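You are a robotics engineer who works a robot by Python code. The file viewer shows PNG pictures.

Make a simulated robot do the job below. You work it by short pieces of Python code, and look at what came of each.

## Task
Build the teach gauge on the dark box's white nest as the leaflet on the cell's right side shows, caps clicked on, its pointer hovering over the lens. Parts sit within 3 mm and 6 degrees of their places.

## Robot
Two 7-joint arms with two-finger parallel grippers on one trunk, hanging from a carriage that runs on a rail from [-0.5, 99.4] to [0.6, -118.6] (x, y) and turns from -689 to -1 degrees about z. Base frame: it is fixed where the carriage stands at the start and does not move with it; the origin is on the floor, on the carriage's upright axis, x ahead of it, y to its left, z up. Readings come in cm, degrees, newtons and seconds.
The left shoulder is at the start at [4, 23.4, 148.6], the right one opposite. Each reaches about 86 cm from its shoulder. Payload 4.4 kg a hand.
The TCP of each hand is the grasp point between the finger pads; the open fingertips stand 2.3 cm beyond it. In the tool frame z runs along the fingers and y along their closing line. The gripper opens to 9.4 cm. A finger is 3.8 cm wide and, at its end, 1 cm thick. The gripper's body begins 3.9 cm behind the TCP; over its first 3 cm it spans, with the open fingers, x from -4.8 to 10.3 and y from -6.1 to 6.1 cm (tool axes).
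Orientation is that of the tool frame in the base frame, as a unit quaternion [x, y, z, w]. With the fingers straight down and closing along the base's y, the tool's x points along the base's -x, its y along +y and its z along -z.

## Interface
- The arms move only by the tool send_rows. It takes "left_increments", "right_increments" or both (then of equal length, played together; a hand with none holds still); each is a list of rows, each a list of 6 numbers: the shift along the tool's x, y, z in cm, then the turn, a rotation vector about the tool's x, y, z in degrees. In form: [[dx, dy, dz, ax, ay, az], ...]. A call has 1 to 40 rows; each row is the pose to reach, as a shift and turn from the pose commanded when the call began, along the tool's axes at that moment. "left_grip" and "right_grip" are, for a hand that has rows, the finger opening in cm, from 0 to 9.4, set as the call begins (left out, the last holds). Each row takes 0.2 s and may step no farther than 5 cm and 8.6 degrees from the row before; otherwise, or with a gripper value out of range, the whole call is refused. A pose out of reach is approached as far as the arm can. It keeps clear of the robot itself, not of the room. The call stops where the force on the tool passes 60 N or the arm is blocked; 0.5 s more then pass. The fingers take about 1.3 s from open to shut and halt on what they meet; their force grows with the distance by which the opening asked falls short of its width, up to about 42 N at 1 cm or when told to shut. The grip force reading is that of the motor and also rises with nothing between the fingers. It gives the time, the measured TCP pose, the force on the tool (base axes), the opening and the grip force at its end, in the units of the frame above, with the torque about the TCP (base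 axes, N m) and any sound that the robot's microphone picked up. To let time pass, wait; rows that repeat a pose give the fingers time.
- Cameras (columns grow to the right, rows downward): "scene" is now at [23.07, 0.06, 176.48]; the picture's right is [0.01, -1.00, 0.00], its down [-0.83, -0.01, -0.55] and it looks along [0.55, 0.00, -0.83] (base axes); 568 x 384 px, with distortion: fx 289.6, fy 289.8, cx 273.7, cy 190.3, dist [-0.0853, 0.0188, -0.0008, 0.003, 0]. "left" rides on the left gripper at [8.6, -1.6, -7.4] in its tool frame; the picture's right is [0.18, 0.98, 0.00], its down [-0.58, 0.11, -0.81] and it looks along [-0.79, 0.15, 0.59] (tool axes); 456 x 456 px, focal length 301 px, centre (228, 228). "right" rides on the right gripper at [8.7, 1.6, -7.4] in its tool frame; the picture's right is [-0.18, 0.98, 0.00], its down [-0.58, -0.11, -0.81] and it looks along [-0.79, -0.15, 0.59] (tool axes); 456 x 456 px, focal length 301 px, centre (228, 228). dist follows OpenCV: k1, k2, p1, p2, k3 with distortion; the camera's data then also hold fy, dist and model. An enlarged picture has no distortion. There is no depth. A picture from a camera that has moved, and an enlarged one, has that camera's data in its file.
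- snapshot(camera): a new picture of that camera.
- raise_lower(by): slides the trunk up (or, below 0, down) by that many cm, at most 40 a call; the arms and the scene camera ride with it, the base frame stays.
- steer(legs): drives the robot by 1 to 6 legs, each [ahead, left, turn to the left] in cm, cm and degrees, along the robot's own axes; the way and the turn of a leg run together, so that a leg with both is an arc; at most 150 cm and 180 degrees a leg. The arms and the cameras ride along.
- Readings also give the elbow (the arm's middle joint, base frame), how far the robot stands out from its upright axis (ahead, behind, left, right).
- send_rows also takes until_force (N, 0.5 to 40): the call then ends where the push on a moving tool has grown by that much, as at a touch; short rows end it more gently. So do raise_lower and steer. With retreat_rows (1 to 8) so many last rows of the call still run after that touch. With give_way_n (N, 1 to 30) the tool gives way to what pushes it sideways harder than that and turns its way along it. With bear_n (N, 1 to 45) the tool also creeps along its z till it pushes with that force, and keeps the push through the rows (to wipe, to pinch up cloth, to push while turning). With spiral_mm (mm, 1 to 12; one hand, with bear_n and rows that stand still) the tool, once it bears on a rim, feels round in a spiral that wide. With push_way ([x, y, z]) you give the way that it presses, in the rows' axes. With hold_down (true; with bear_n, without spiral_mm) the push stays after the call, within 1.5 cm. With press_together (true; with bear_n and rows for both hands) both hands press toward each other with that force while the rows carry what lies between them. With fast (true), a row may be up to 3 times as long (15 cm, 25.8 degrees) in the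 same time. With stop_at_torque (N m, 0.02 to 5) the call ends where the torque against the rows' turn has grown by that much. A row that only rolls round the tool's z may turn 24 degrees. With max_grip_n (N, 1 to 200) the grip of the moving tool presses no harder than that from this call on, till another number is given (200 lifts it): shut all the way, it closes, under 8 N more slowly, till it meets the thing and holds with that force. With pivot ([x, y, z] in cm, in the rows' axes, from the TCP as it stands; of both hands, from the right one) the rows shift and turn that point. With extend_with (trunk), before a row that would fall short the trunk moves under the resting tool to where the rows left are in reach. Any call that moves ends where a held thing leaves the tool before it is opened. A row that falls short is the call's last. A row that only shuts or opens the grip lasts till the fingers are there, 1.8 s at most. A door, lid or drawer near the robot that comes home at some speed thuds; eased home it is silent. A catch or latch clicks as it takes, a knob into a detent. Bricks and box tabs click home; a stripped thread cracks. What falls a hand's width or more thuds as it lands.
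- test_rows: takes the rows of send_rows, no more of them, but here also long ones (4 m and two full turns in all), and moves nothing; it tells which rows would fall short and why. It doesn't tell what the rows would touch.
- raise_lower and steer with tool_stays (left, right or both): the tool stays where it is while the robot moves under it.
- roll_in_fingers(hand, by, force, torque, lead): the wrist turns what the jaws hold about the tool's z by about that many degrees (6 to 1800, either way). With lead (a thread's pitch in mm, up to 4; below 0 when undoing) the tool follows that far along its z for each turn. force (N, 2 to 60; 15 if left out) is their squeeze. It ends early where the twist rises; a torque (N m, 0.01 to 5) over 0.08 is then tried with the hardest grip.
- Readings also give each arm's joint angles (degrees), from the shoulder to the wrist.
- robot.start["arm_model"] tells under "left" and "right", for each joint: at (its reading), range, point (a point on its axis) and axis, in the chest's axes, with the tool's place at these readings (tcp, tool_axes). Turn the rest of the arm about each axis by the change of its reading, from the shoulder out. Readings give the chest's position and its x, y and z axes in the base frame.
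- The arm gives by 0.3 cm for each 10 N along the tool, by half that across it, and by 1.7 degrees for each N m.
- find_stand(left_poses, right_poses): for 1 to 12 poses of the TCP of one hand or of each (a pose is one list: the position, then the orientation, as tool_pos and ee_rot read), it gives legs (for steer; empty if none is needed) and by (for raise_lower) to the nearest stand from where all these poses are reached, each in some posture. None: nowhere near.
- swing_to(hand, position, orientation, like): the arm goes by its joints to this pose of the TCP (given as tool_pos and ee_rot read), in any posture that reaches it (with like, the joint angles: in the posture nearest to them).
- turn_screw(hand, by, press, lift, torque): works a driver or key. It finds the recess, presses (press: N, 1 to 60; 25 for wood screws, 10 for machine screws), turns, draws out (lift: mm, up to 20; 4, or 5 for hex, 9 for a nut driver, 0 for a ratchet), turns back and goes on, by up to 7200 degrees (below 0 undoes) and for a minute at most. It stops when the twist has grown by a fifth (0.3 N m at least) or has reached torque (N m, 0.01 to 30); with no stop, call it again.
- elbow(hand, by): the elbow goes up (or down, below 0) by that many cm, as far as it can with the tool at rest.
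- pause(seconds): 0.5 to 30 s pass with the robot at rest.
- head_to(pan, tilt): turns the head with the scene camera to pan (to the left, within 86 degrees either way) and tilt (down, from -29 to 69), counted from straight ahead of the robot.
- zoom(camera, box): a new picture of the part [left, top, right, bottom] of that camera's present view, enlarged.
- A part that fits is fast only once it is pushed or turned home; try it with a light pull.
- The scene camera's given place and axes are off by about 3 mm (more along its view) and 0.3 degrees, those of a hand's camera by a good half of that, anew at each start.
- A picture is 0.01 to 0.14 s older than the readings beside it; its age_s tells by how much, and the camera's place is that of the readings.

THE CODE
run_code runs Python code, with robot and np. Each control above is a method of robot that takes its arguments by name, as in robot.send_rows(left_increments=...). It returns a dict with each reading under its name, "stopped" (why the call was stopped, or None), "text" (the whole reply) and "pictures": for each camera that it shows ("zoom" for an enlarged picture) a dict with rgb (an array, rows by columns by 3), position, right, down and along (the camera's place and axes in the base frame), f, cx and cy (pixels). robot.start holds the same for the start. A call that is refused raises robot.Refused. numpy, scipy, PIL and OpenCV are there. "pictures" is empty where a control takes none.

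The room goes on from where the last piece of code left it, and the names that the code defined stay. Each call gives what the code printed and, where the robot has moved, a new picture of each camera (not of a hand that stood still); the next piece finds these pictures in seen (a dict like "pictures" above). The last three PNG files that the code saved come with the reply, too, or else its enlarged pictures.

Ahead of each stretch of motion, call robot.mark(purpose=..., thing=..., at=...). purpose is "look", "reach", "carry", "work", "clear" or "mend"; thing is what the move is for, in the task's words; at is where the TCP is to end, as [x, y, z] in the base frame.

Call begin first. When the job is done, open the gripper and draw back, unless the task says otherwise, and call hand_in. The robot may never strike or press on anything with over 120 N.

Request:
begin()

```text
The code runs in /workdir/runs/start0.
clock: 0.0
left_tool_pos: [38.52, 23.05, 130.22]
left_ee_rot: [0.0, 1.0, 0.0, 0.0]
left_force: [0.3, 0.3, -0.9]
left_moment: [0.04, -0.01, 0.01]
left_width: 9.4
left_finger_force: 0.1
left_joint angles: [59.6, 53.5, -57.9, 131.8, 81.0, -106.6, 72.1]
left_elbow: [25.68, 52.02, 137.56]
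right_tool_pos: [37.1, -8.03, 126.53]
right_ee_rot: [0.001, 1.0, -0.001, -0.001]
right_force: [-0.4, -0.2, 0.2]
right_moment: [-0.01, 0.0, -0.02]
right_width: 9.43
right_finger_force: 0.1
right_joint angles: [55.2, 26.8, -63.0, 127.1, 69.4, -115.0, 88.3]
right_elbow: [33.45, -37.63, 130.22]
trunk travel left (down, up): [-62.3, 14.7]
robot x, y, heading: [-0.0, -0.03, -0.1]
stands out: [43.3, 9.4, 59.7, 45.3]
chest position: [-0.02, -0.09, 148.53]
chest axes: [[1.0, 0.0, 0.0], [0.0, 1.0, 0.0], [0.0, 0.0, 1.0]]
head pan, tilt: [0.4, 56.3]
at 0 s; pictures: scene, right, left
```

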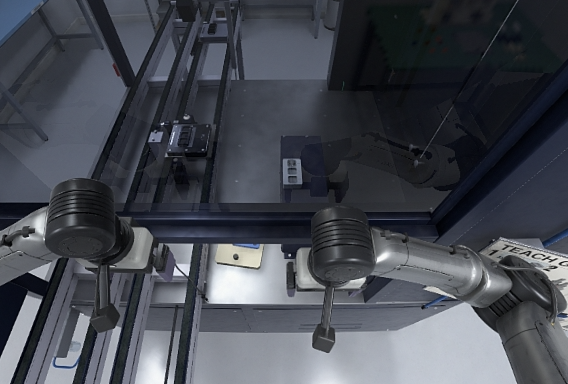

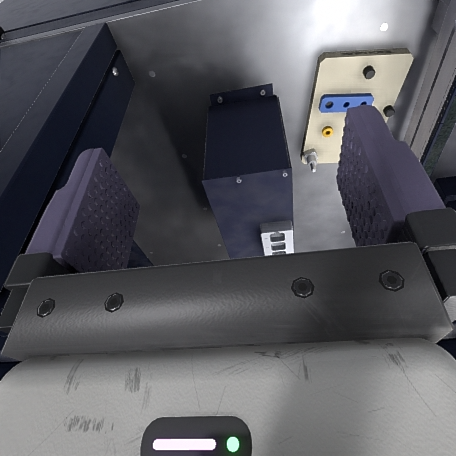

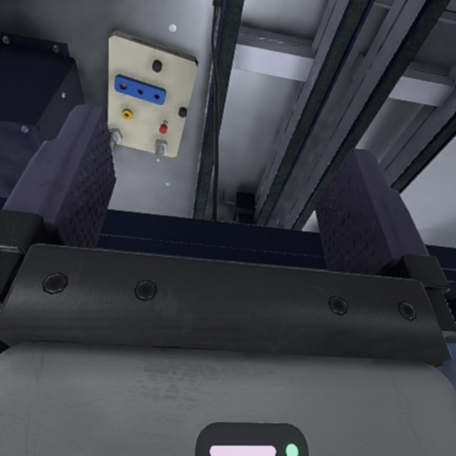

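```python
from PIL import Image
import json
def save(p,name,scale=1):
    im=Image.fromarray(np.asarray(p['rgb']).astype(np.uint8))
    if scale!=1: im=im.resize((int(im.width*scale),int(im.height*scale)),Image.LANCZOS)
    im.save(name)
print(robot.start.keys())
for k,p in robot.start['pictures'].items():
    print(k,{a:b for a,b in p.items() if a!='rgb'})
print(robot.start['arm_model'])
z1=robot.zoom(camera='scene',box=[448,220,568,340])
z2=robot.zoom(camera='left',box=[85,25,225,175])
z3=robot.zoom(camera='right',box=[285,40,425,180])
print(z1['text'])
print({a:b for a,b in z1['pictures']['zoom'].items() if a!='rgb'}, z1['pictures']['zoom']['rgb'].shape)
```

```text
dict_keys(['stopped', 'text', 'clock', 'left_tool_pos', 'left_ee_rot', 'left_force', 'left_moment', 'left_width', 'left_finger_force', 'left_joint angles', 'left_elbow', 'right_tool_pos', 'right_ee_rot', 'right_force', 'right_moment', 'right_width', 'right_finger_force', 'right_joint angles', 'right_elbow', 'trunk travel left (down, up)', 'robot x, y, heading', 'stands out', 'chest position', 'chest axes', 'head pan, tilt', 'pictures', 'arm_model'])
scene {'position': array([2.3070e+01, 6.0000e-02, 1.7648e+02]), 'right': array([ 0.0071, -1.    ,  0.    ]), 'down': array([-0.8321, -0.0059, -0.5546]), 'along': array([ 0.5546,  0.0039, -0.8321]), 'f': 289.6, 'cx': 273.7, 'cy': 190.3, 'fy': 289.8, 'dist': array([-0.0853,  0.0188, -0.0008,  0.003 ,  0.    ]), 'model': 'radial', 'age_s': 0.024}
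right {'position': array([ 28.41,  -6.28, 133.95]), 'right': array([ 1.84e-01,  9.83e-01, -4.00e-04]), 'down': array([ 0.5814, -0.1086,  0.8063]), 'along': array([ 0.7926, -0.1487, -0.5915]), 'f': 300.6, 'cx': 228.0, 'cy': 228.0, 'age_s': 0.038}
left {'position': array([ 29.95,  21.51, 137.69]), 'right': array([-0.1847,  0.9828,  0.    ]), 'down': array([0.5797, 0.1089, 0.8075]), 'along': array([ 0.7936,  0.1492, -0.5899]), 'f': 300.6, 'cx': 228.0, 'cy': 228.0, 'age_s': 0.045}
{'left': {'at': [59.55, 53.45, -57.93, 131.85, 81.02, -106.58, 72.08], 'range': [[-66.0, 170.0], [-23.0, 147.0], [-147.0, 147.0], [2.0, 144.0], [-164.0, 164.0], [-115.0, 115.0], [-172.0, 172.0]], 'point': [[4.0, 16.14, 0.0], [4.0, 23.43, 0.0], [9.77, 32.46, -3.39], [25.9, 51.94, -10.95], [31.96, 43.26, -8.44], [38.49, 23.08, -2.13], [38.49, 23.08, -7.63]], 'axis': [[0.0, -1.0, 0.0], [0.5067, 0.0, 0.8621], [-0.5133, -0.8034, 0.3017], [-0.0617, -0.3162, -0.9467], [-0.2951, 0.9119, -0.2853], [-0.9514, -0.3079, 0.0], [0.0, 0.0, 1.0]], 'slides': [False, False, False, False, False, False, False], 'tcp': [38.49, 23.08, -18.33], 'tool_axes': [[-1.0, -0.0002, 0.0], [-0.0002, 1.0, 0.0], [0.0, 0.0, -1.0]]}, 'right': {'at': [55.24, 26.76, -62.95, 127.1, 69.42, -114.98, 88.3], 'range': [[-66.0, 170.0], [-23.0, 147.0], [-147.0, 147.0], [2.0, 144.0], [-164.0, 164.0], [-115.0, 115.0], [-172.0, 172.0]], 'point': [[4.0, -16.14, 0.0], [4.0, -23.44, 0.0], [12.24, -28.49, -5.72], [33.31, -37.81, -18.61], [36.53, -28.0, -15.2], [37.13, -7.95, -5.84], [37.13, -7.95, -11.34]], 'axis': [[0.0, -1.0, 0.0], [-0.5701, 0.0, -0.8216], [0.7336, -0.4503, -0.509], [0.3395, -0.406, 0.8485], [0.027, 0.9059, 0.4227], [0.9996, -0.0299, 0.0001], [0.0001, 0.0004, -1.0]], 'slides': [False, False, False, False, False, False, False], 'tcp':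 [37.13, -7.94, -22.04], 'tool_axes': [[-1.0, 0.0002, -0.0001], [0.0002, 1.0, 0.0004], [0.0001, 0.0004, -1.0]]}}
2.89 times; it has an f, cx and cy of its own
{'position': array([2.3070e+01, 6.0000e-02, 1.7648e+02]), 'right': array([ 0.0071, -1.    ,  0.    ]), 'down': array([-0.8321, -0.0059, -0.5546]), 'along': array([ 0.5546,  0.0039, -0.8321]), 'f': 836.9, 'cx': -367.7, 'cy': -88.7, 'age_s': 0.024} (383, 568, 3)
at 0 s; pictures: 002_zoom.png, 003_zoom.png, 004_zoom.png
```

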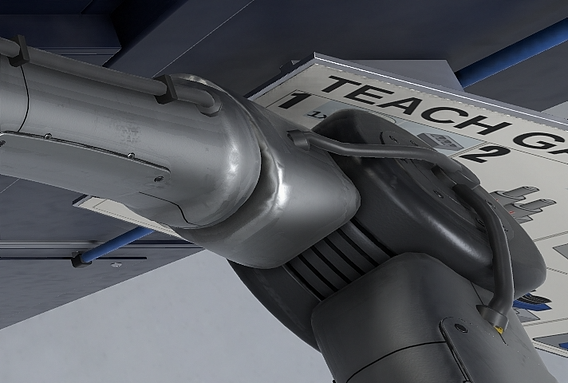

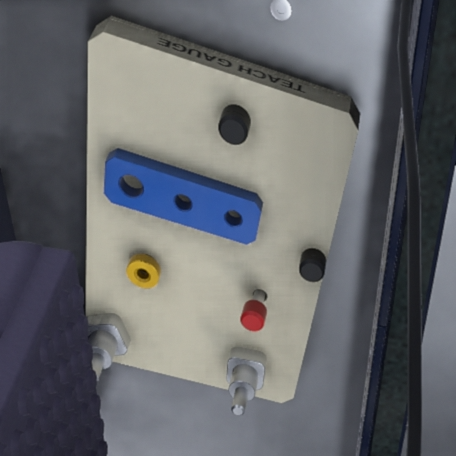

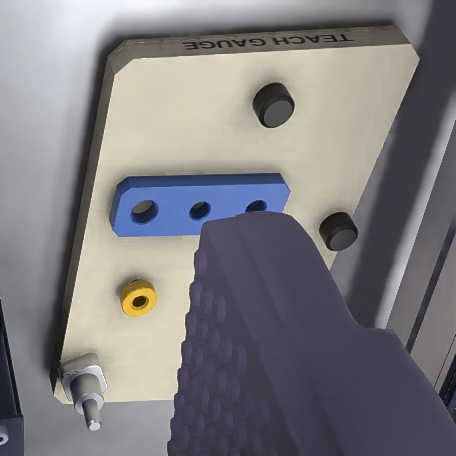

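```python
z1=robot.zoom(camera='scene',box=[250,125,370,206])
z2=robot.zoom(camera='right',box=[235,195,315,275])
z3=robot.zoom(camera='scene',box=[180,205,330,306])
save(robot.start['pictures']['scene'],'s.png',2.5)
save(z1['pictures']['zoom'],'z1.png',1.5)
save(z2['pictures']['zoom'],'z2.png',1.5)
```

```text
at 0 s; pictures: s.png, z1.png, z2.png
```

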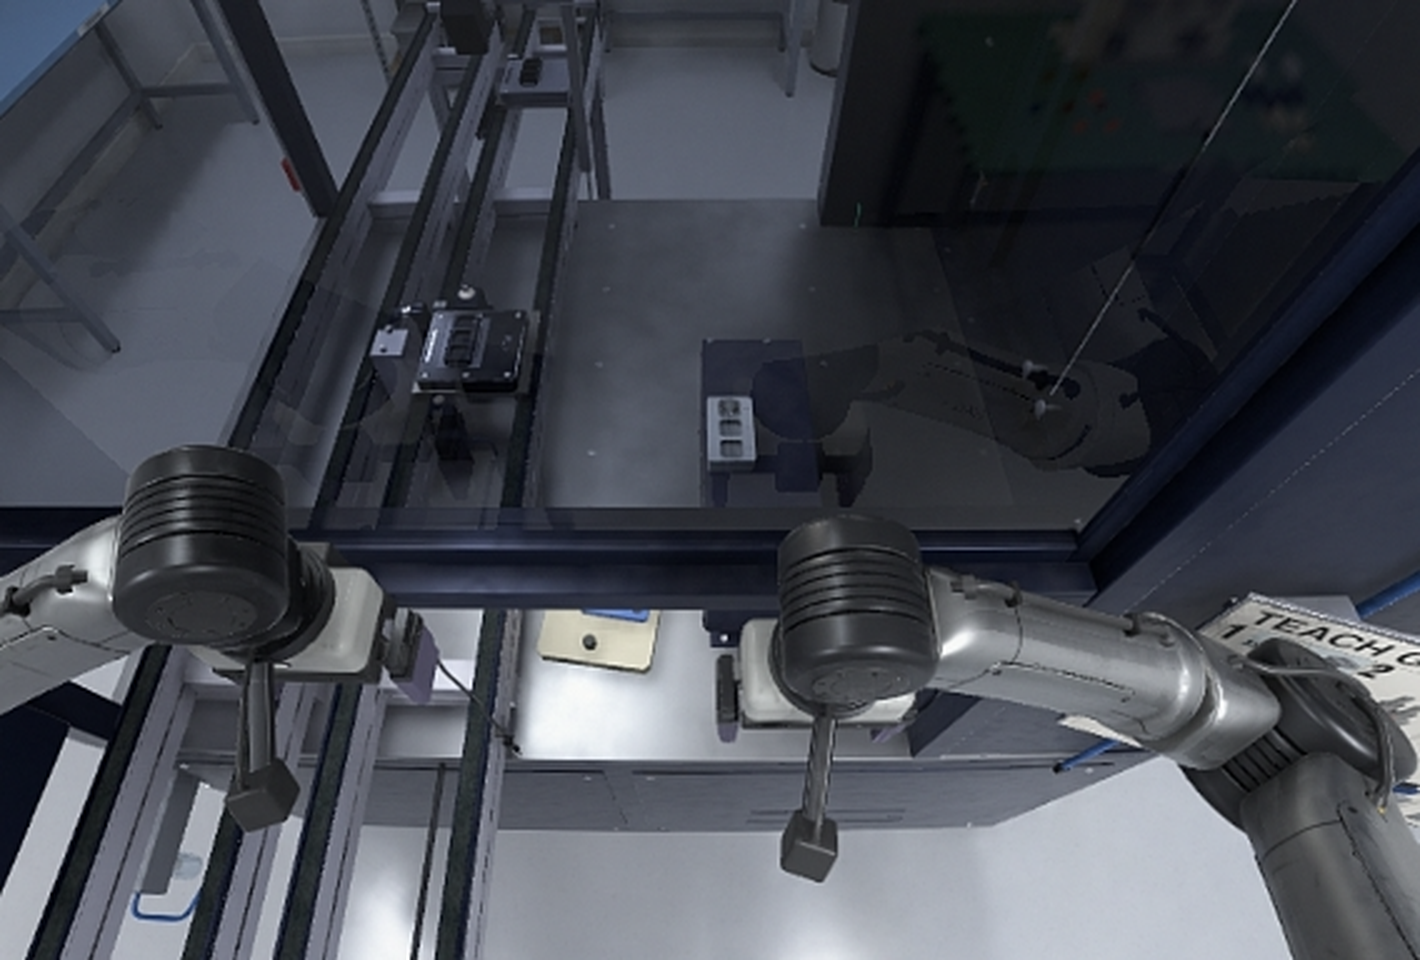

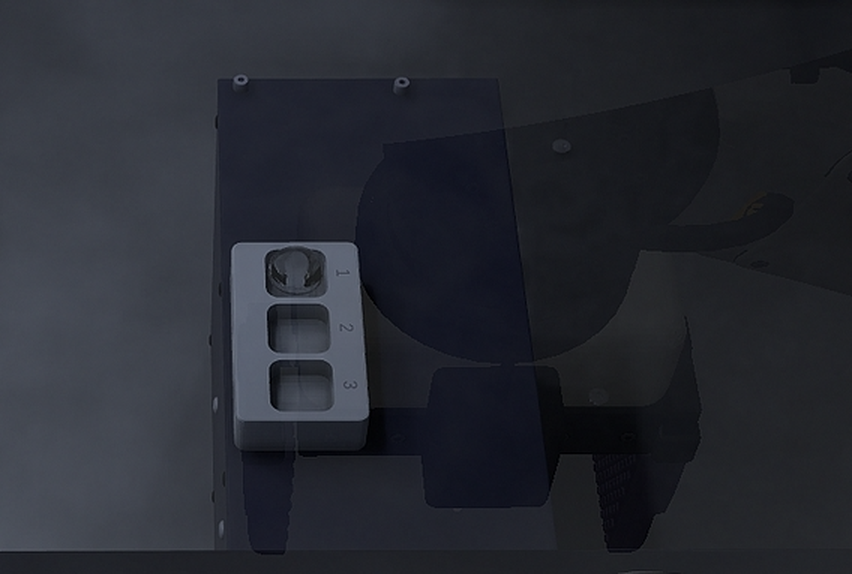

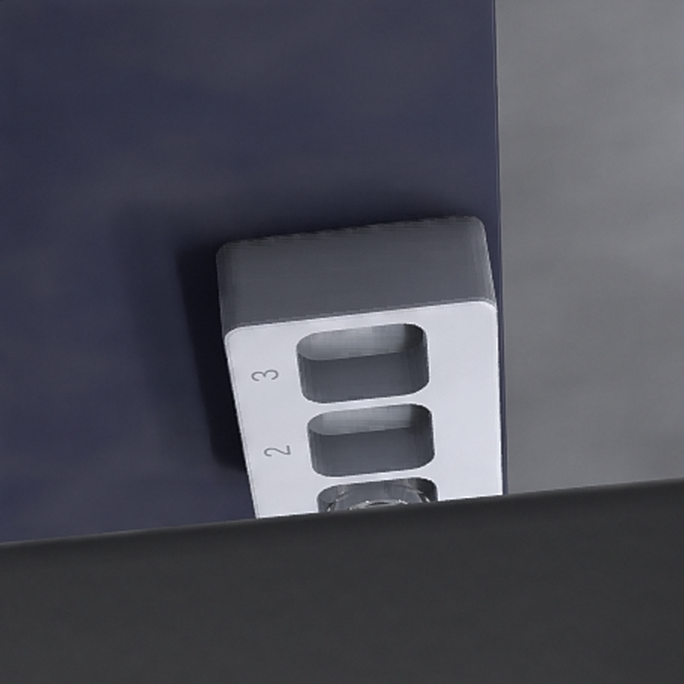

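```python
import cv2
from scipy.spatial.transform import Rotation as Rot
def ray(p,u,v):
    f=p['f'];fy=p.get('fy',f)
    if 'dist' in p:
        K=np.array([[f,0,p['cx']],[0,fy,p['cy']],[0,0,1]])
        x,y=cv2.undistortPoints(np.array([[[u,v]]],float),K,np.array(p['dist'],float))[0,0]
    else:
        x=(u-p['cx'])/f;y=(v-p['cy'])/fy
    d=np.array(p['along'])+x*np.array(p['right'])+y*np.array(p['down'])
    return np.array(p['position'],float),d/np.linalg.norm(d)
def tri(*obs):
    A=np.zeros((3,3));b=np.zeros(3);R=[]
    for p,u,v in obs:
        o,d=ray(p,u,v);M=np.eye(3)-np.outer(d,d);A+=M;b+=M@o;R.append((o,M))
    X=np.linalg.solve(A,b)
    return X.round(2),[round(float(np.linalg.norm(M@(X-o))),2) for o,M in R]
def onz(p,u,v,z):
    o,d=ray(p,u,v);return (o+d*(z-o[2])/d[2]).round(2)
def onx(p,u,v,x):
    o,d=ray(p,u,v);return (o+d*(x-o[0])/d[0]).round(2)
def ony(p,u,v,y):
    o,d=ray(p,u,v);return (o+d*(y-o[1])/d[1]).round(2)
def proj(p,X):
    d=np.array(X,float)-p['position']
    c=np.array([d@p['right'],d@p['down'],d@p['along']])
    f=p['f'];fy=p.get('fy',f)
    if 'dist' in p:
        K=np.array([[f,0,p['cx']],[0,fy,p['cy']],[0,0,1]])
        return cv2.projectPoints(c[None],np.zeros(3),np.zeros(3),K,np.array(p['dist'],float))[0][0,0]
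    return np.array([p['cx']+f*c[0]/c[2],p['cy']+fy*c[1]/c[2]])
P0=robot.start['pictures'];S0,L0,R0=P0['scene'],P0['left'],P0['right']
ZL=robot.zoom(camera='left',box=[85,25,225,175])['pictures']['zoom']
ZR=robot.zoom(camera='right',box=[285,40,425,180])['pictures']['zoom']
ZS=z3['pictures']['zoom']
print('cap1',tri((ZL,234,130),(ZR,276,111),(S0,235.5,256.5)))
print('cap2',tri((ZL,312,270),(ZR,342,237)))
print('ring',tri((ZL,143,274),(ZR,140,301)))
print('bighole',tri((ZL,131,186),(ZR,144,212)))
print('midhole',tri((ZL,183,202),(ZR,200,211)))
ZN=z1['pictures']['zoom'];ZRN=z2['pictures']['zoom']
print('pocket3',tri((ZN,302/1.5,385/1.5),(ZRN,363/1.5,363/1.5)))
print('pocket2',tri((ZN,298/1.5,328/1.5),(ZRN,371/1.5,441/1.5)))
print('table screw',tri((L0,172.5,28),(R0,384.5,27)))
print('box top screw',tri((L0,63,95),(R0,285,174)))
save(ZS,'z3.png',2)
save(L0,'l.png',2);save(R0,'r.png',2)
```

```text
cap1 (array([59.5 , 13.59, 80.31]), [0.14, 0.08, 0.14])
cap2 (array([68.37, 18.93, 80.26]), [0.08, 0.08])
ring (array([70.98,  7.24, 80.12]), [0.08, 0.08])
bighole (array([64.56,  6.98, 80.08]), [0.07, 0.07])
midhole (array([65.05, 10.25, 80.12]), [0.05, 0.05])
pocket3 (array([ 78.05,  -5.71, 100.54]), [0.0, 0.0])
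pocket2 (array([ 81.32,  -5.66, 100.59]), [0.04, 0.04])
table screw (array([53.85, 15.84, 76.55]), [0.07, 0.07])
box top screw (array([64.38, -1.85, 92.53]), [3.63, 3.63])
at 0 s; pictures: z3.png, l.png, r.png
```

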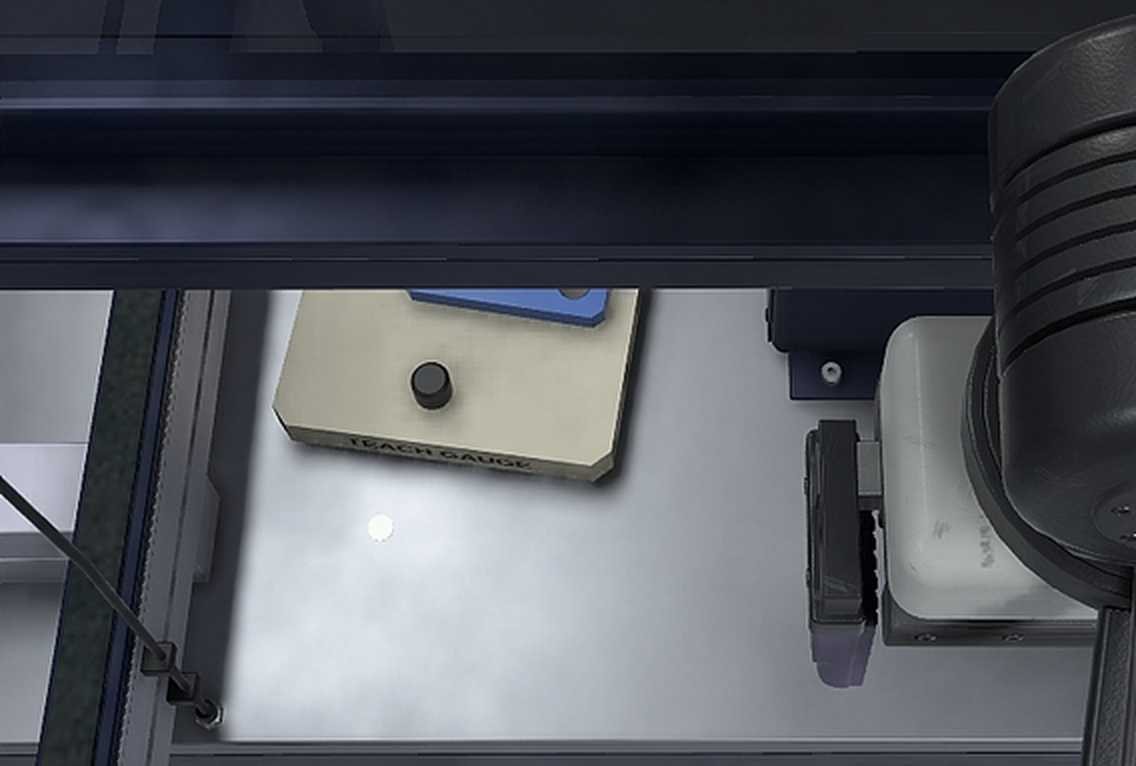

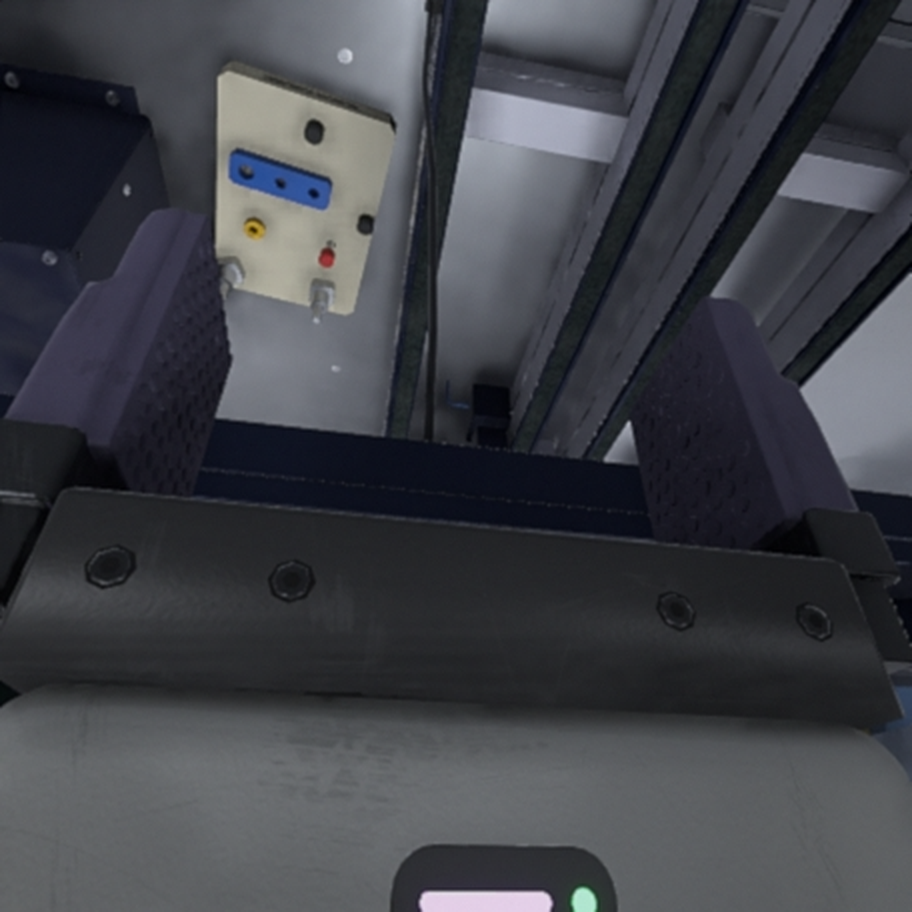

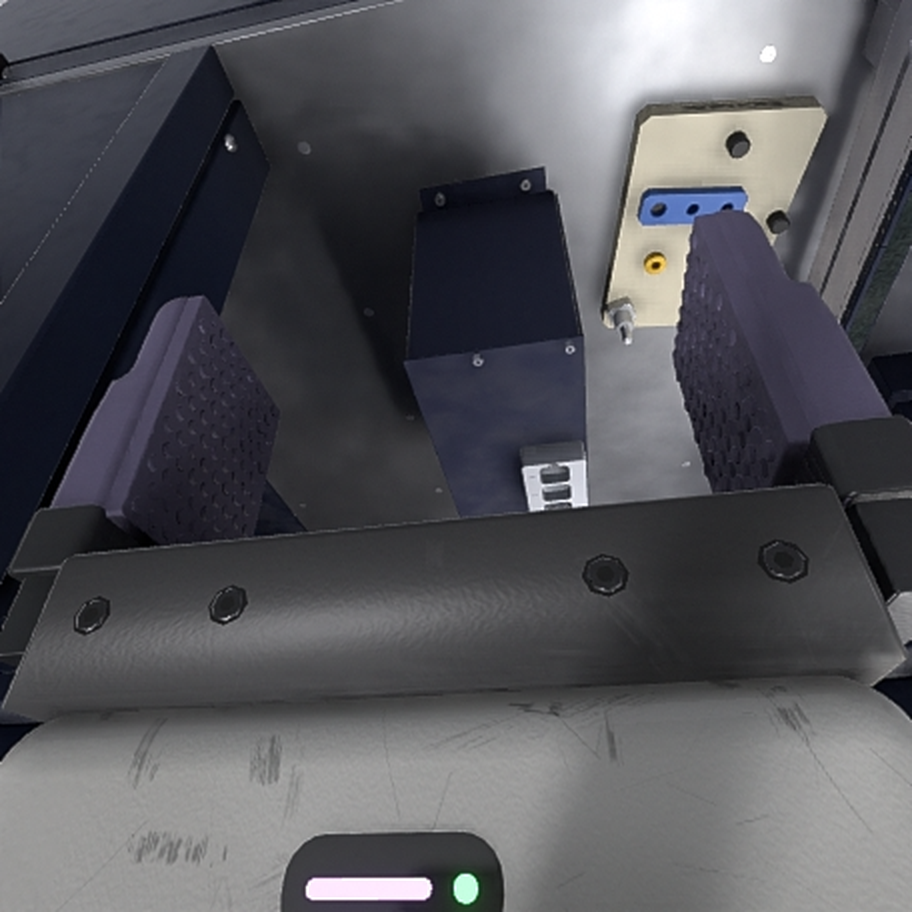

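```python
robot.mark(purpose='look',thing='leaflet',at=[37.1,-8.0,126.5])
r=robot.head_to(pan=-62,tilt=48)
print(r['text'])
S1=robot.snapshot(camera='scene')['pictures']['scene']
print({a:b for a,b in S1.items() if a!='rgb'})
save(S1,'s.png',2.5)
```

```text
clock: 1.7
left_tool_pos: [38.52, 23.05, 130.22]
left_ee_rot: [0.0, 1.0, 0.0, 0.0]
left_force: [-1.0, 0.5, 0.0]
left_moment: [0.04, 0.0, -0.03]
left_width: 9.4
left_finger_force: 0.0
left_joint angles: [59.6, 53.5, -57.9, 131.8, 81.0, -106.6, 72.1]
left_elbow: [25.68, 52.02, 137.56]
right_tool_pos: [37.09, -8.03, 126.53]
right_ee_rot: [0.001, 1.0, -0.001, -0.001]
right_force: [-0.5, -0.6, 0.0]
right_moment: [0.01, -0.01, 0.0]
right_width: 9.43
right_finger_force: 0.0
right_joint angles: [55.2, 26.8, -63.0, 127.1, 69.4, -115.0, 88.3]
right_elbow: [33.45, -37.63, 130.22]
trunk travel left (down, up): [-62.3, 14.7]
robot x, y, heading: [-0.0, -0.03, -0.1]
stands out: [43.3, 9.4, 59.7, 45.3]
chest position: [-0.02, -0.09, 148.53]
chest axes: [[1.0, 0.0, 0.0], [0.0, 1.0, 0.0], [0.0, 0.0, 1.0]]
head pan, tilt: [-61.9, 48.0]
{'position': array([ 19.7 ,  -6.95, 177.56]), 'right': array([-0.8825, -0.4704,  0.    ]), 'down': array([-0.3497,  0.6561, -0.6687]), 'along': array([ 0.3145, -0.5901, -0.7435]), 'f': 289.6, 'cx': 273.7, 'cy': 190.3, 'fy': 289.8, 'dist': array([-0.0853,  0.0188, -0.0008,  0.003 ,  0.    ]), 'model': 'radial', 'age_s': 0.028}
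at 2 s; pictures: scene, s.png
```

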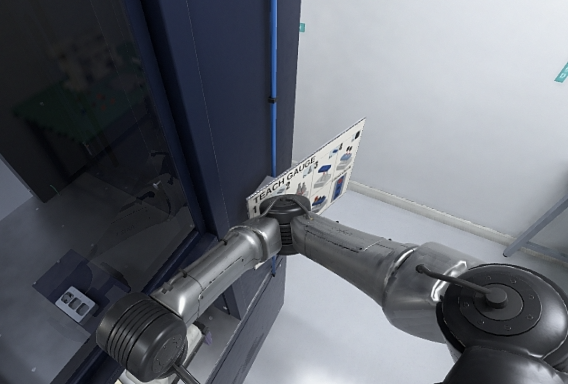

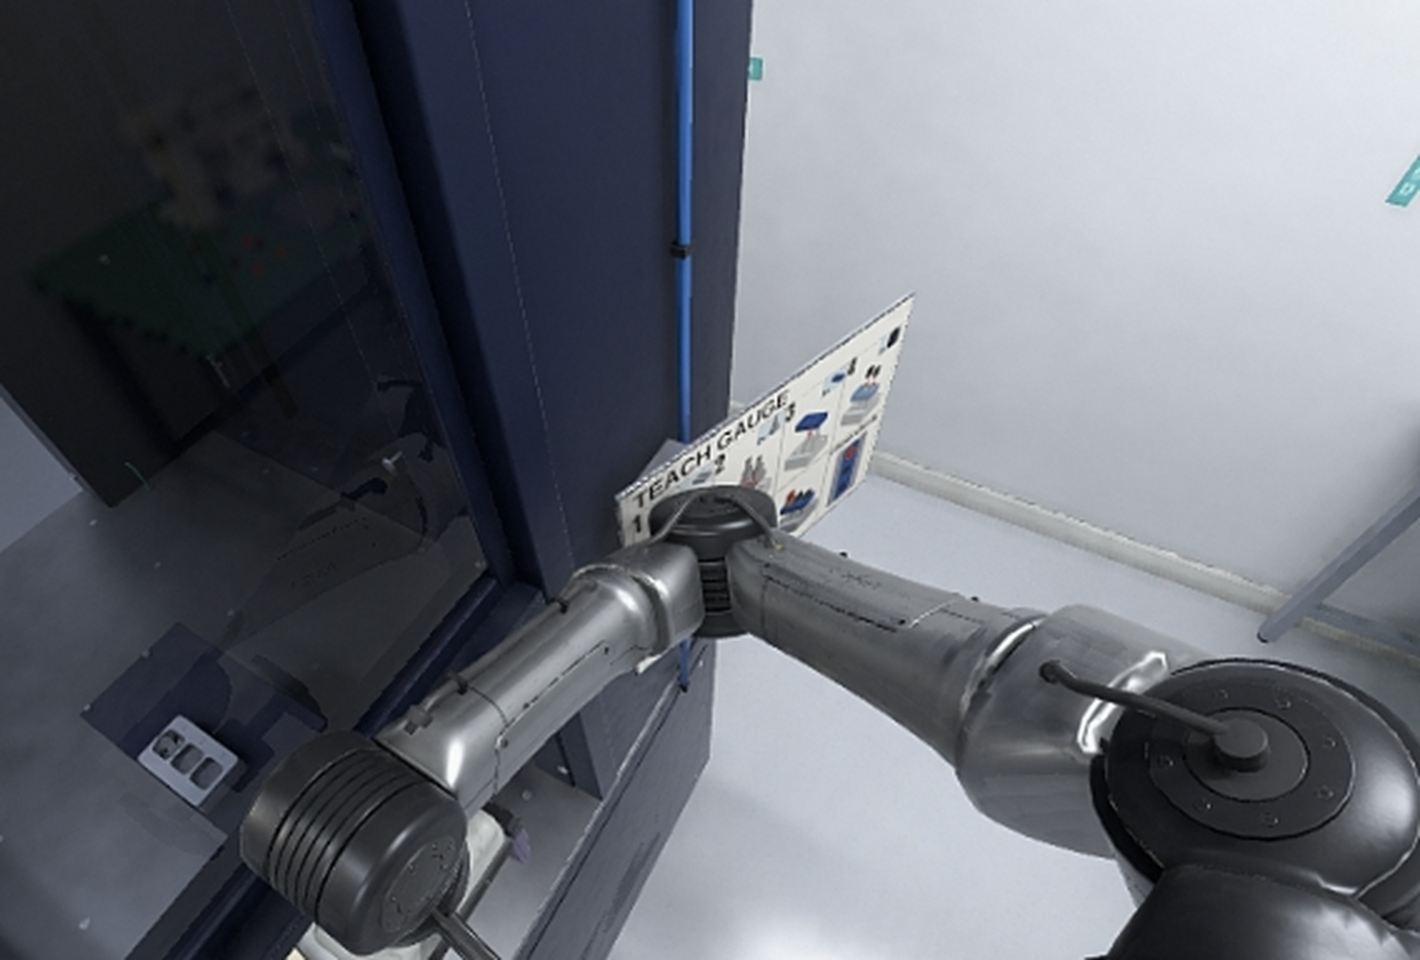

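```python
print('TL',tri((S0,500.5,238),(S1,246.5,198)))
print('BL',tri((S0,424,289),(S1,255,268)))
X,_=tri((S0,500.5,238),(S1,246.5,198))
print('TR',onz(S1,365.5,117.5,X[2]))
z=robot.zoom(camera='scene',box=[240,110,400,230])['pictures']['zoom'];save(z,'z1.png',2)
z=robot.zoom(camera='scene',box=[290,120,380,215])['pictures']['zoom'];save(z,'z2.png',2)
# table front edge, post
print(onz(S0,250,303,76.5), onz(S0,364,302,76.5), onz(R0,106,23,76.5),onz(R0,135,83,76.5))
print('frame corner',tri((S0,432,212),(S1,196,228)))
```

```text
TL (array([ 42.13, -37.4 , 133.77]), [0.1, 0.1])
BL (array([ 41.73, -37.23, 104.38]), [0.04, 0.04])
TR [ 28.92 -76.21 133.77]
[44.52  8.16 76.5 ] [ 44.93 -29.98  76.5 ] [ 44.59 -30.12  76.5 ] [ 55.09 -29.75  76.5 ]
frame corner (array([ 47.16, -27.17, 133.23]), [0.33, 0.33])
at 2 s; pictures: z1.png, z2.png
```

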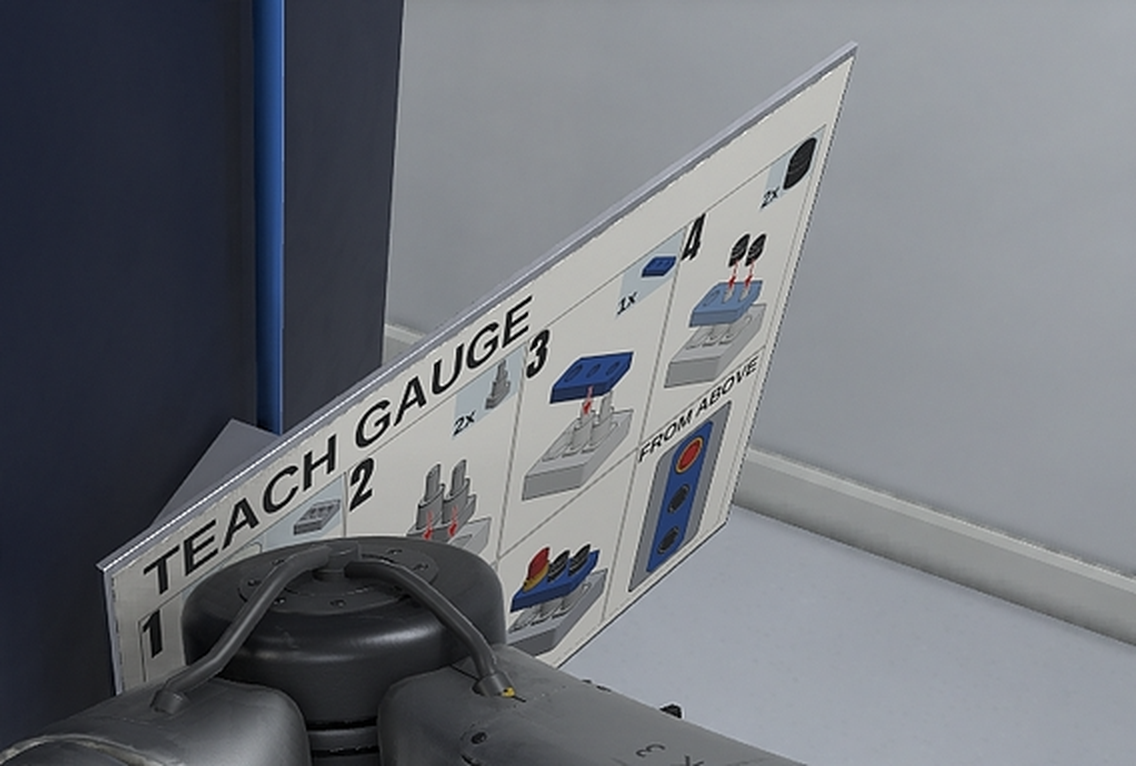

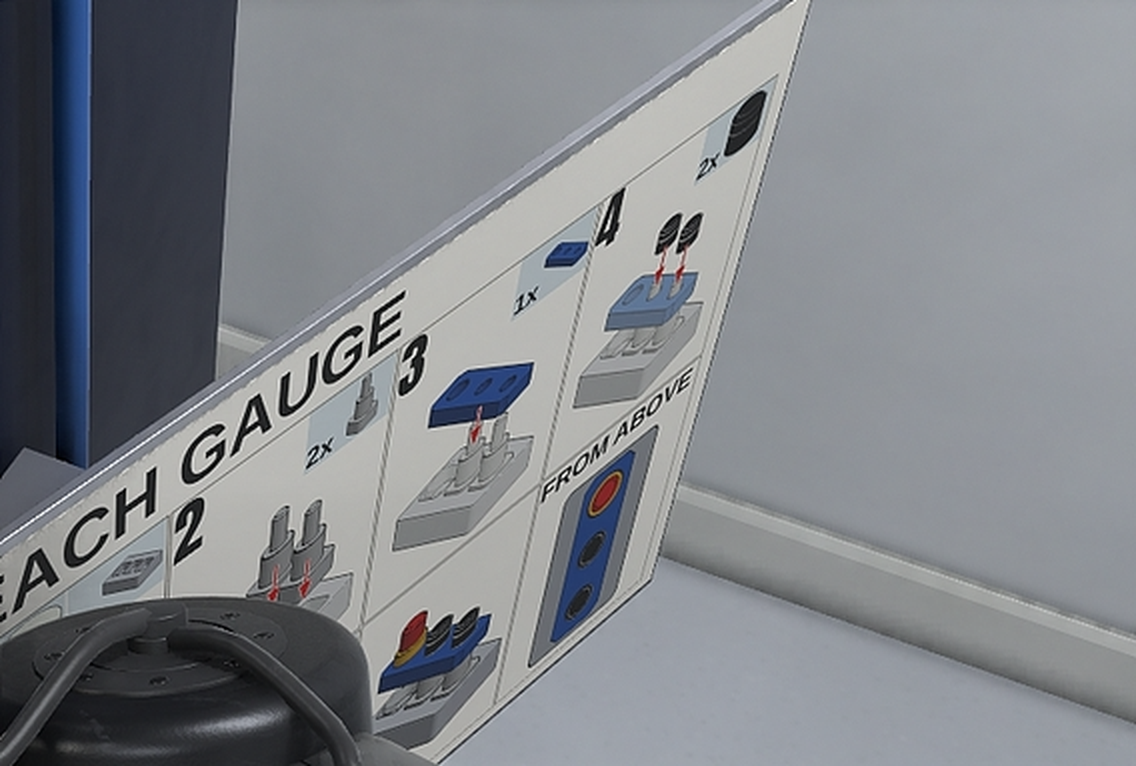

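```python
def yz(*obs):
    A=[];b=[]
    for p,u,v in obs:
        o,d=ray(p,u,v);n=np.array([d[2],-d[1]]);n/=np.linalg.norm(n);A.append(n);b.append(n@o[1:])
    return np.linalg.lstsq(np.array(A),np.array(b),rcond=None)[0].round(2)
print('belt1',yz((S0,478/2.5,750/2.5),(L0,455/2,80/2)))
print('belt2',yz((S0,305/2.5,880/2.5),(L0,690/2,60/2)))
print('belt3',yz((S0,210/2.5,920/2.5),(L0,835/2,60/2)))
for hand in ['left','right']:
  for name,poses in dict(nest=[[78,-5.7,103],[84.6,-5.7,106],[84.6,-5.7,112]],tray=[[59.5,13.6,81],[77,5,82],[77,16,82]],both=[[78,-5.7,103],[84.6,-5.7,106],[84.6,-5.7,112],[59.5,13.6,81],[77,5,82],[77,16,82]]).items():
    for tilt in [0,20,35,50]:
        q=(Rot.from_euler('y',-tilt,degrees=True)*Rot.from_quat([0,1,0,0])).as_quat()
        r=robot.find_stand(**{hand+'_poses':[list(map(float,p))+list(map(float,q)) for p in poses]})
        print(hand,name,tilt,r['text'])
```

```text
belt1 [25.2  86.79]
belt2 [38.58 96.07]
belt3 [49.47 92.7 ]
left nest 0 legs: [[0.0, 0.0, -90.0]]
by: -20.0
left nest 20 legs: [[0.04, -7.0, 0.0], [0.0, 0.0, -60.0]]
by: -20.0
left nest 35 legs: [[0.0, 0.0, -60.0]]
by: -20.0
left nest 50 legs: [[0.0, 0.0, -60.0]]
by: -10.0
left tray 0 legs: [[0.0, 0.0, -60.0]]
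by: -40.0
left tray 20 legs: [[0.0, 0.0, -30.0]]
by: -50.0
left tray 35 legs: [[0.0, 0.0, -30.0]]
by: -40.0
left tray 50 legs: [[0.0, 0.0, -30.0]]
by: -40.0
left both 0 legs: [[0.04, -6.97, 0.0], [0.0, 0.0, -60.0]]
by: -30.0
left both 20 legs: [[0.04, -6.97, 0.0], [0.0, 0.0, -60.0]]
by: -30.0
left both 35 legs: [[0.0, 0.0, -60.0]]
by: -20.0
left both 50 legs: [[0.0, 0.0, -60.0]]
by: -20.0
right nest 0 legs: [[0.0, 0.0, 60.0]]
by: -20.0
right nest 20 legs: [[0.0, 0.0, 60.0]]
by: -20.0
right nest 35 legs: [[0.0, 0.0, 60.0]]
by: -10.0
right nest 50 legs: [[0.0, 0.0, 60.0]]
by: -10.0
right tray 0 legs: [[-0.08, 15.0, 0.0], [0.0, 0.0, 60.0]]
by: -40.0
right tray 20 legs: [[0.0, 0.0, 60.0]]
by: -40.0
right tray 35 legs: [[0.0, 0.0, 60.0]]
by: -30.0
right tray 50 legs: [[0.0, 0.0, 60.0]]
by: -30.0
right both 0 legs: [[0.0, 0.0, 90.0]]
by: -30.0
right both 20 legs: [[-0.04, 6.93, 0.0], [0.0, 0.0, 60.0]]
by: -30.0
right both 35 legs: [[0.0, 0.0, 60.0]]
by: -30.0
right both 50 legs: [[0.0, 0.0, 60.0]]
by: -30.0
at 2 s; pictures: scene
```

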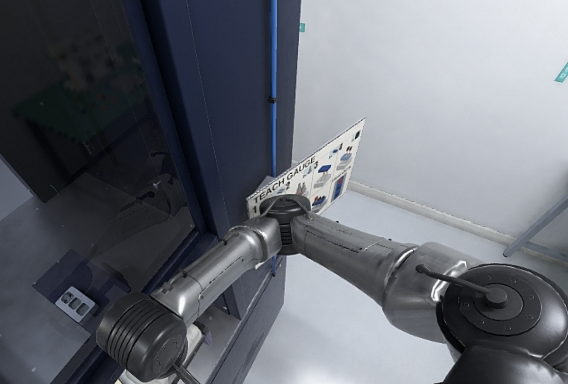

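```python
robot.mark(purpose='look',thing='conveyor and cell opening',at=[38.5,23.0,130.2])
r=robot.head_to(pan=45,tilt=62)
S2=robot.snapshot(camera='scene')['pictures']['scene']
print({a:b for a,b in S2.items() if a!='rgb'})
save(S2,'s.png',2.5)
ZL2=robot.zoom(camera='left',box=[180,0,456,276])['pictures']['zoom'];save(ZL2,'z1.png',2)
```

```text
{'position': array([ 20.55,   4.55, 175.8 ]), 'right': array([ 0.7069, -0.7074,  0.    ]), 'down': array([-0.6246, -0.6242, -0.4692]), 'along': array([ 0.3319,  0.3317, -0.8831]), 'f': 289.6, 'cx': 273.7, 'cy': 190.3, 'fy': 289.8, 'dist': array([-0.0853,  0.0188, -0.0008,  0.003 ,  0.    ]), 'model': 'radial', 'age_s': 0.054}
at 4 s; pictures: scene, s.png, z1.png
```

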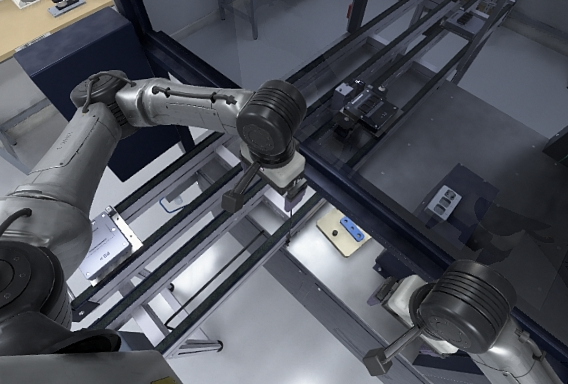

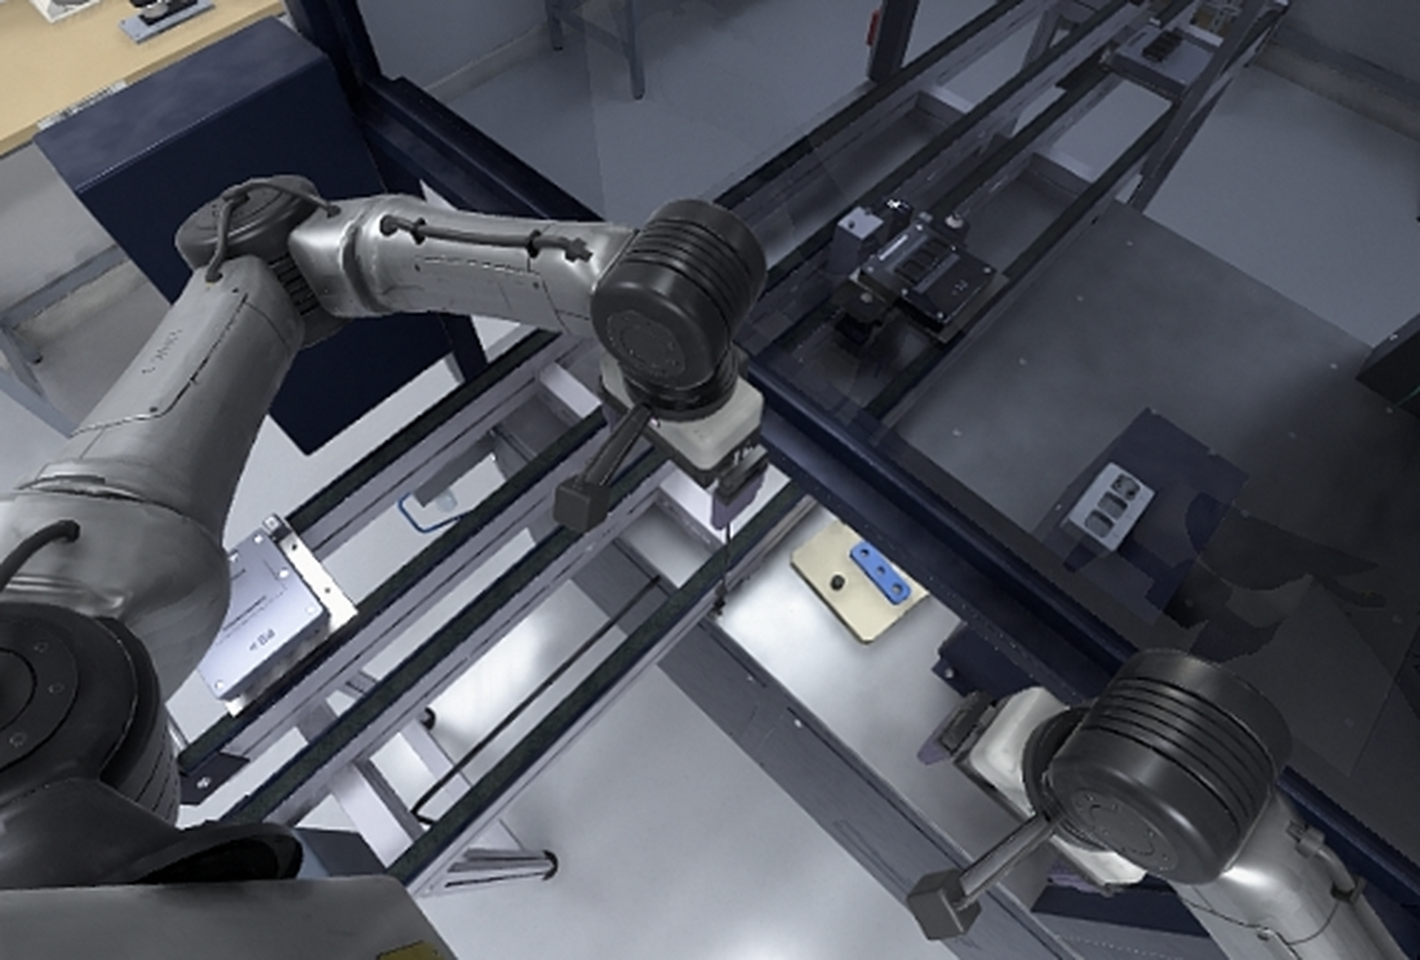

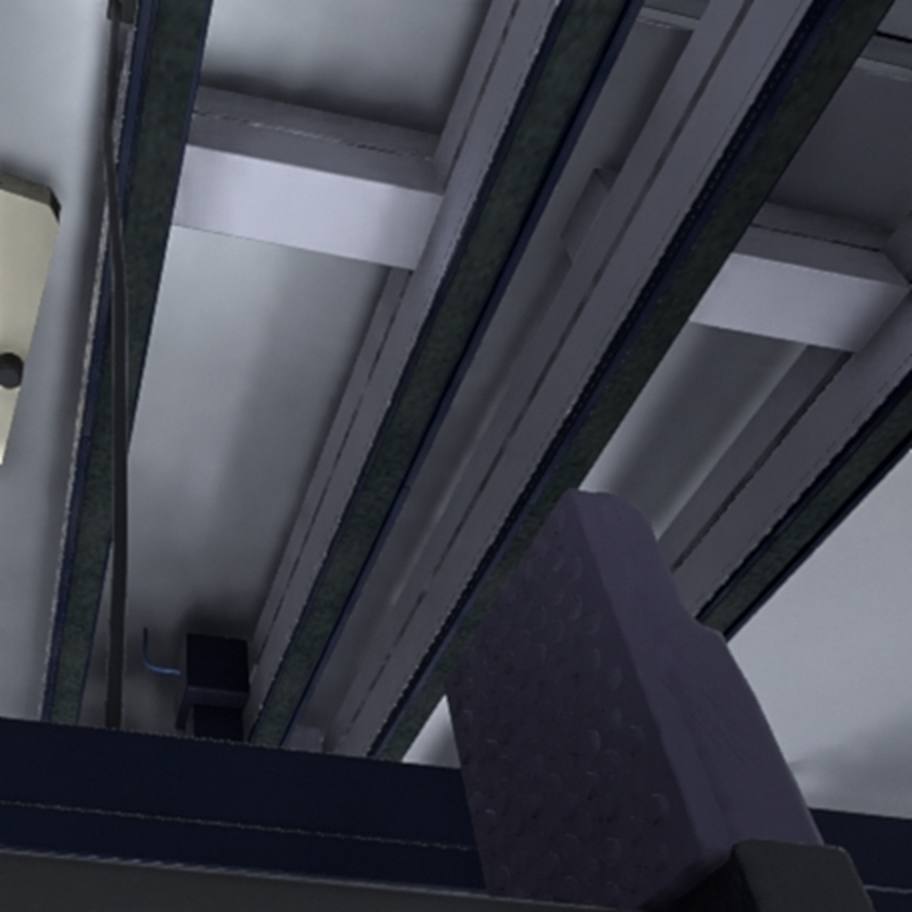

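```python
print('belt1',yz((S0,478/2.5,750/2.5),(L0,455/2,80/2),(S2,560/2.5,712/2.5)))
print('belt2',yz((S0,305/2.5,880/2.5),(ZL2,520/2,150/2),(S2,400/2.5,680/2.5)))
print('belt1 R',yz((R0,885/2,265/2),(L0,455/2,80/2)))
print('cable foot',tri((S0,518/2.5,748/2.5),(S2,718/2.5,612/2.5)), onz(S0,518/2.5,748/2.5,76.5))
print('cable', onx(S0,440/2.5,663/2.5,45.5), onx(L0,432/2,300/2,45.5), onx(L0,428/2,438/2,45.5),onx(L0,432/2,5/2,45.5))
print('box top screw',tri((L0,49/2,258/2),(R0,570/2,349/2)))
print('box top corner',tri((L0,73/2,248/2),(R0,583/2,337/2)))
for uv in [(583,337),(406,363)]: print(onz(R0,uv[0]/2,uv[1]/2,97.9))
for uv in [(218,79),(499,79)]: print(onz(ZN,uv[0]/1.5,uv[1]/1.5,97.9))
print('tray corners',tri((ZL,88,42),(ZR,117,72)),tri((ZL,350,113),(ZR,409,43)))
print('post1 top',tri((ZL,100,380),(ZR,95,424)))
print('left box',tri((S0,0,680/2.5),(S2,308/2.5,455/2.5)))
print('bar inner',onx(S0,273,203,47),onx(S0,273,212,47))
```

```text
belt1 [25.19 87.99]
belt2 [38.32 96.68]
belt1 R [25.07 88.69]
cable foot (array([46.17, 23.31, 74.29]), [0.22, 0.22]) [45.49 22.67 76.5 ]
cable [ 45.5   23.39 110.61] [ 45.5   23.46 118.58] [ 45.5   23.49 125.52] [45.5  22.71 86.9 ]
box top screw (array([63.  , -3.56, 98.83]), [0.0, 0.0])
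box top corner (array([63.  , -2.37, 97.48]), [0.14, 0.14])
[62.79 -2.42 97.9 ]
[ 63.01 -17.03  97.9 ]
[99.97 -2.04 97.9 ]
[100.07 -16.96  97.9 ]
tray corners (array([56.53,  5.09, 79.15]), [0.16, 0.16]) (array([58.1 , 20.47, 78.51]), [0.08, 0.08])
post1 top (array([78.36,  4.17, 83.28]), [0.13, 0.13])
left box (array([ 21.5 ,  -1.44, 180.3 ]), [1.87, 1.87])
bar inner [ 47.     0.34 136.92] [ 47.     0.35 134.01]
at 4 s; pictures: none, as the robot has not moved
```

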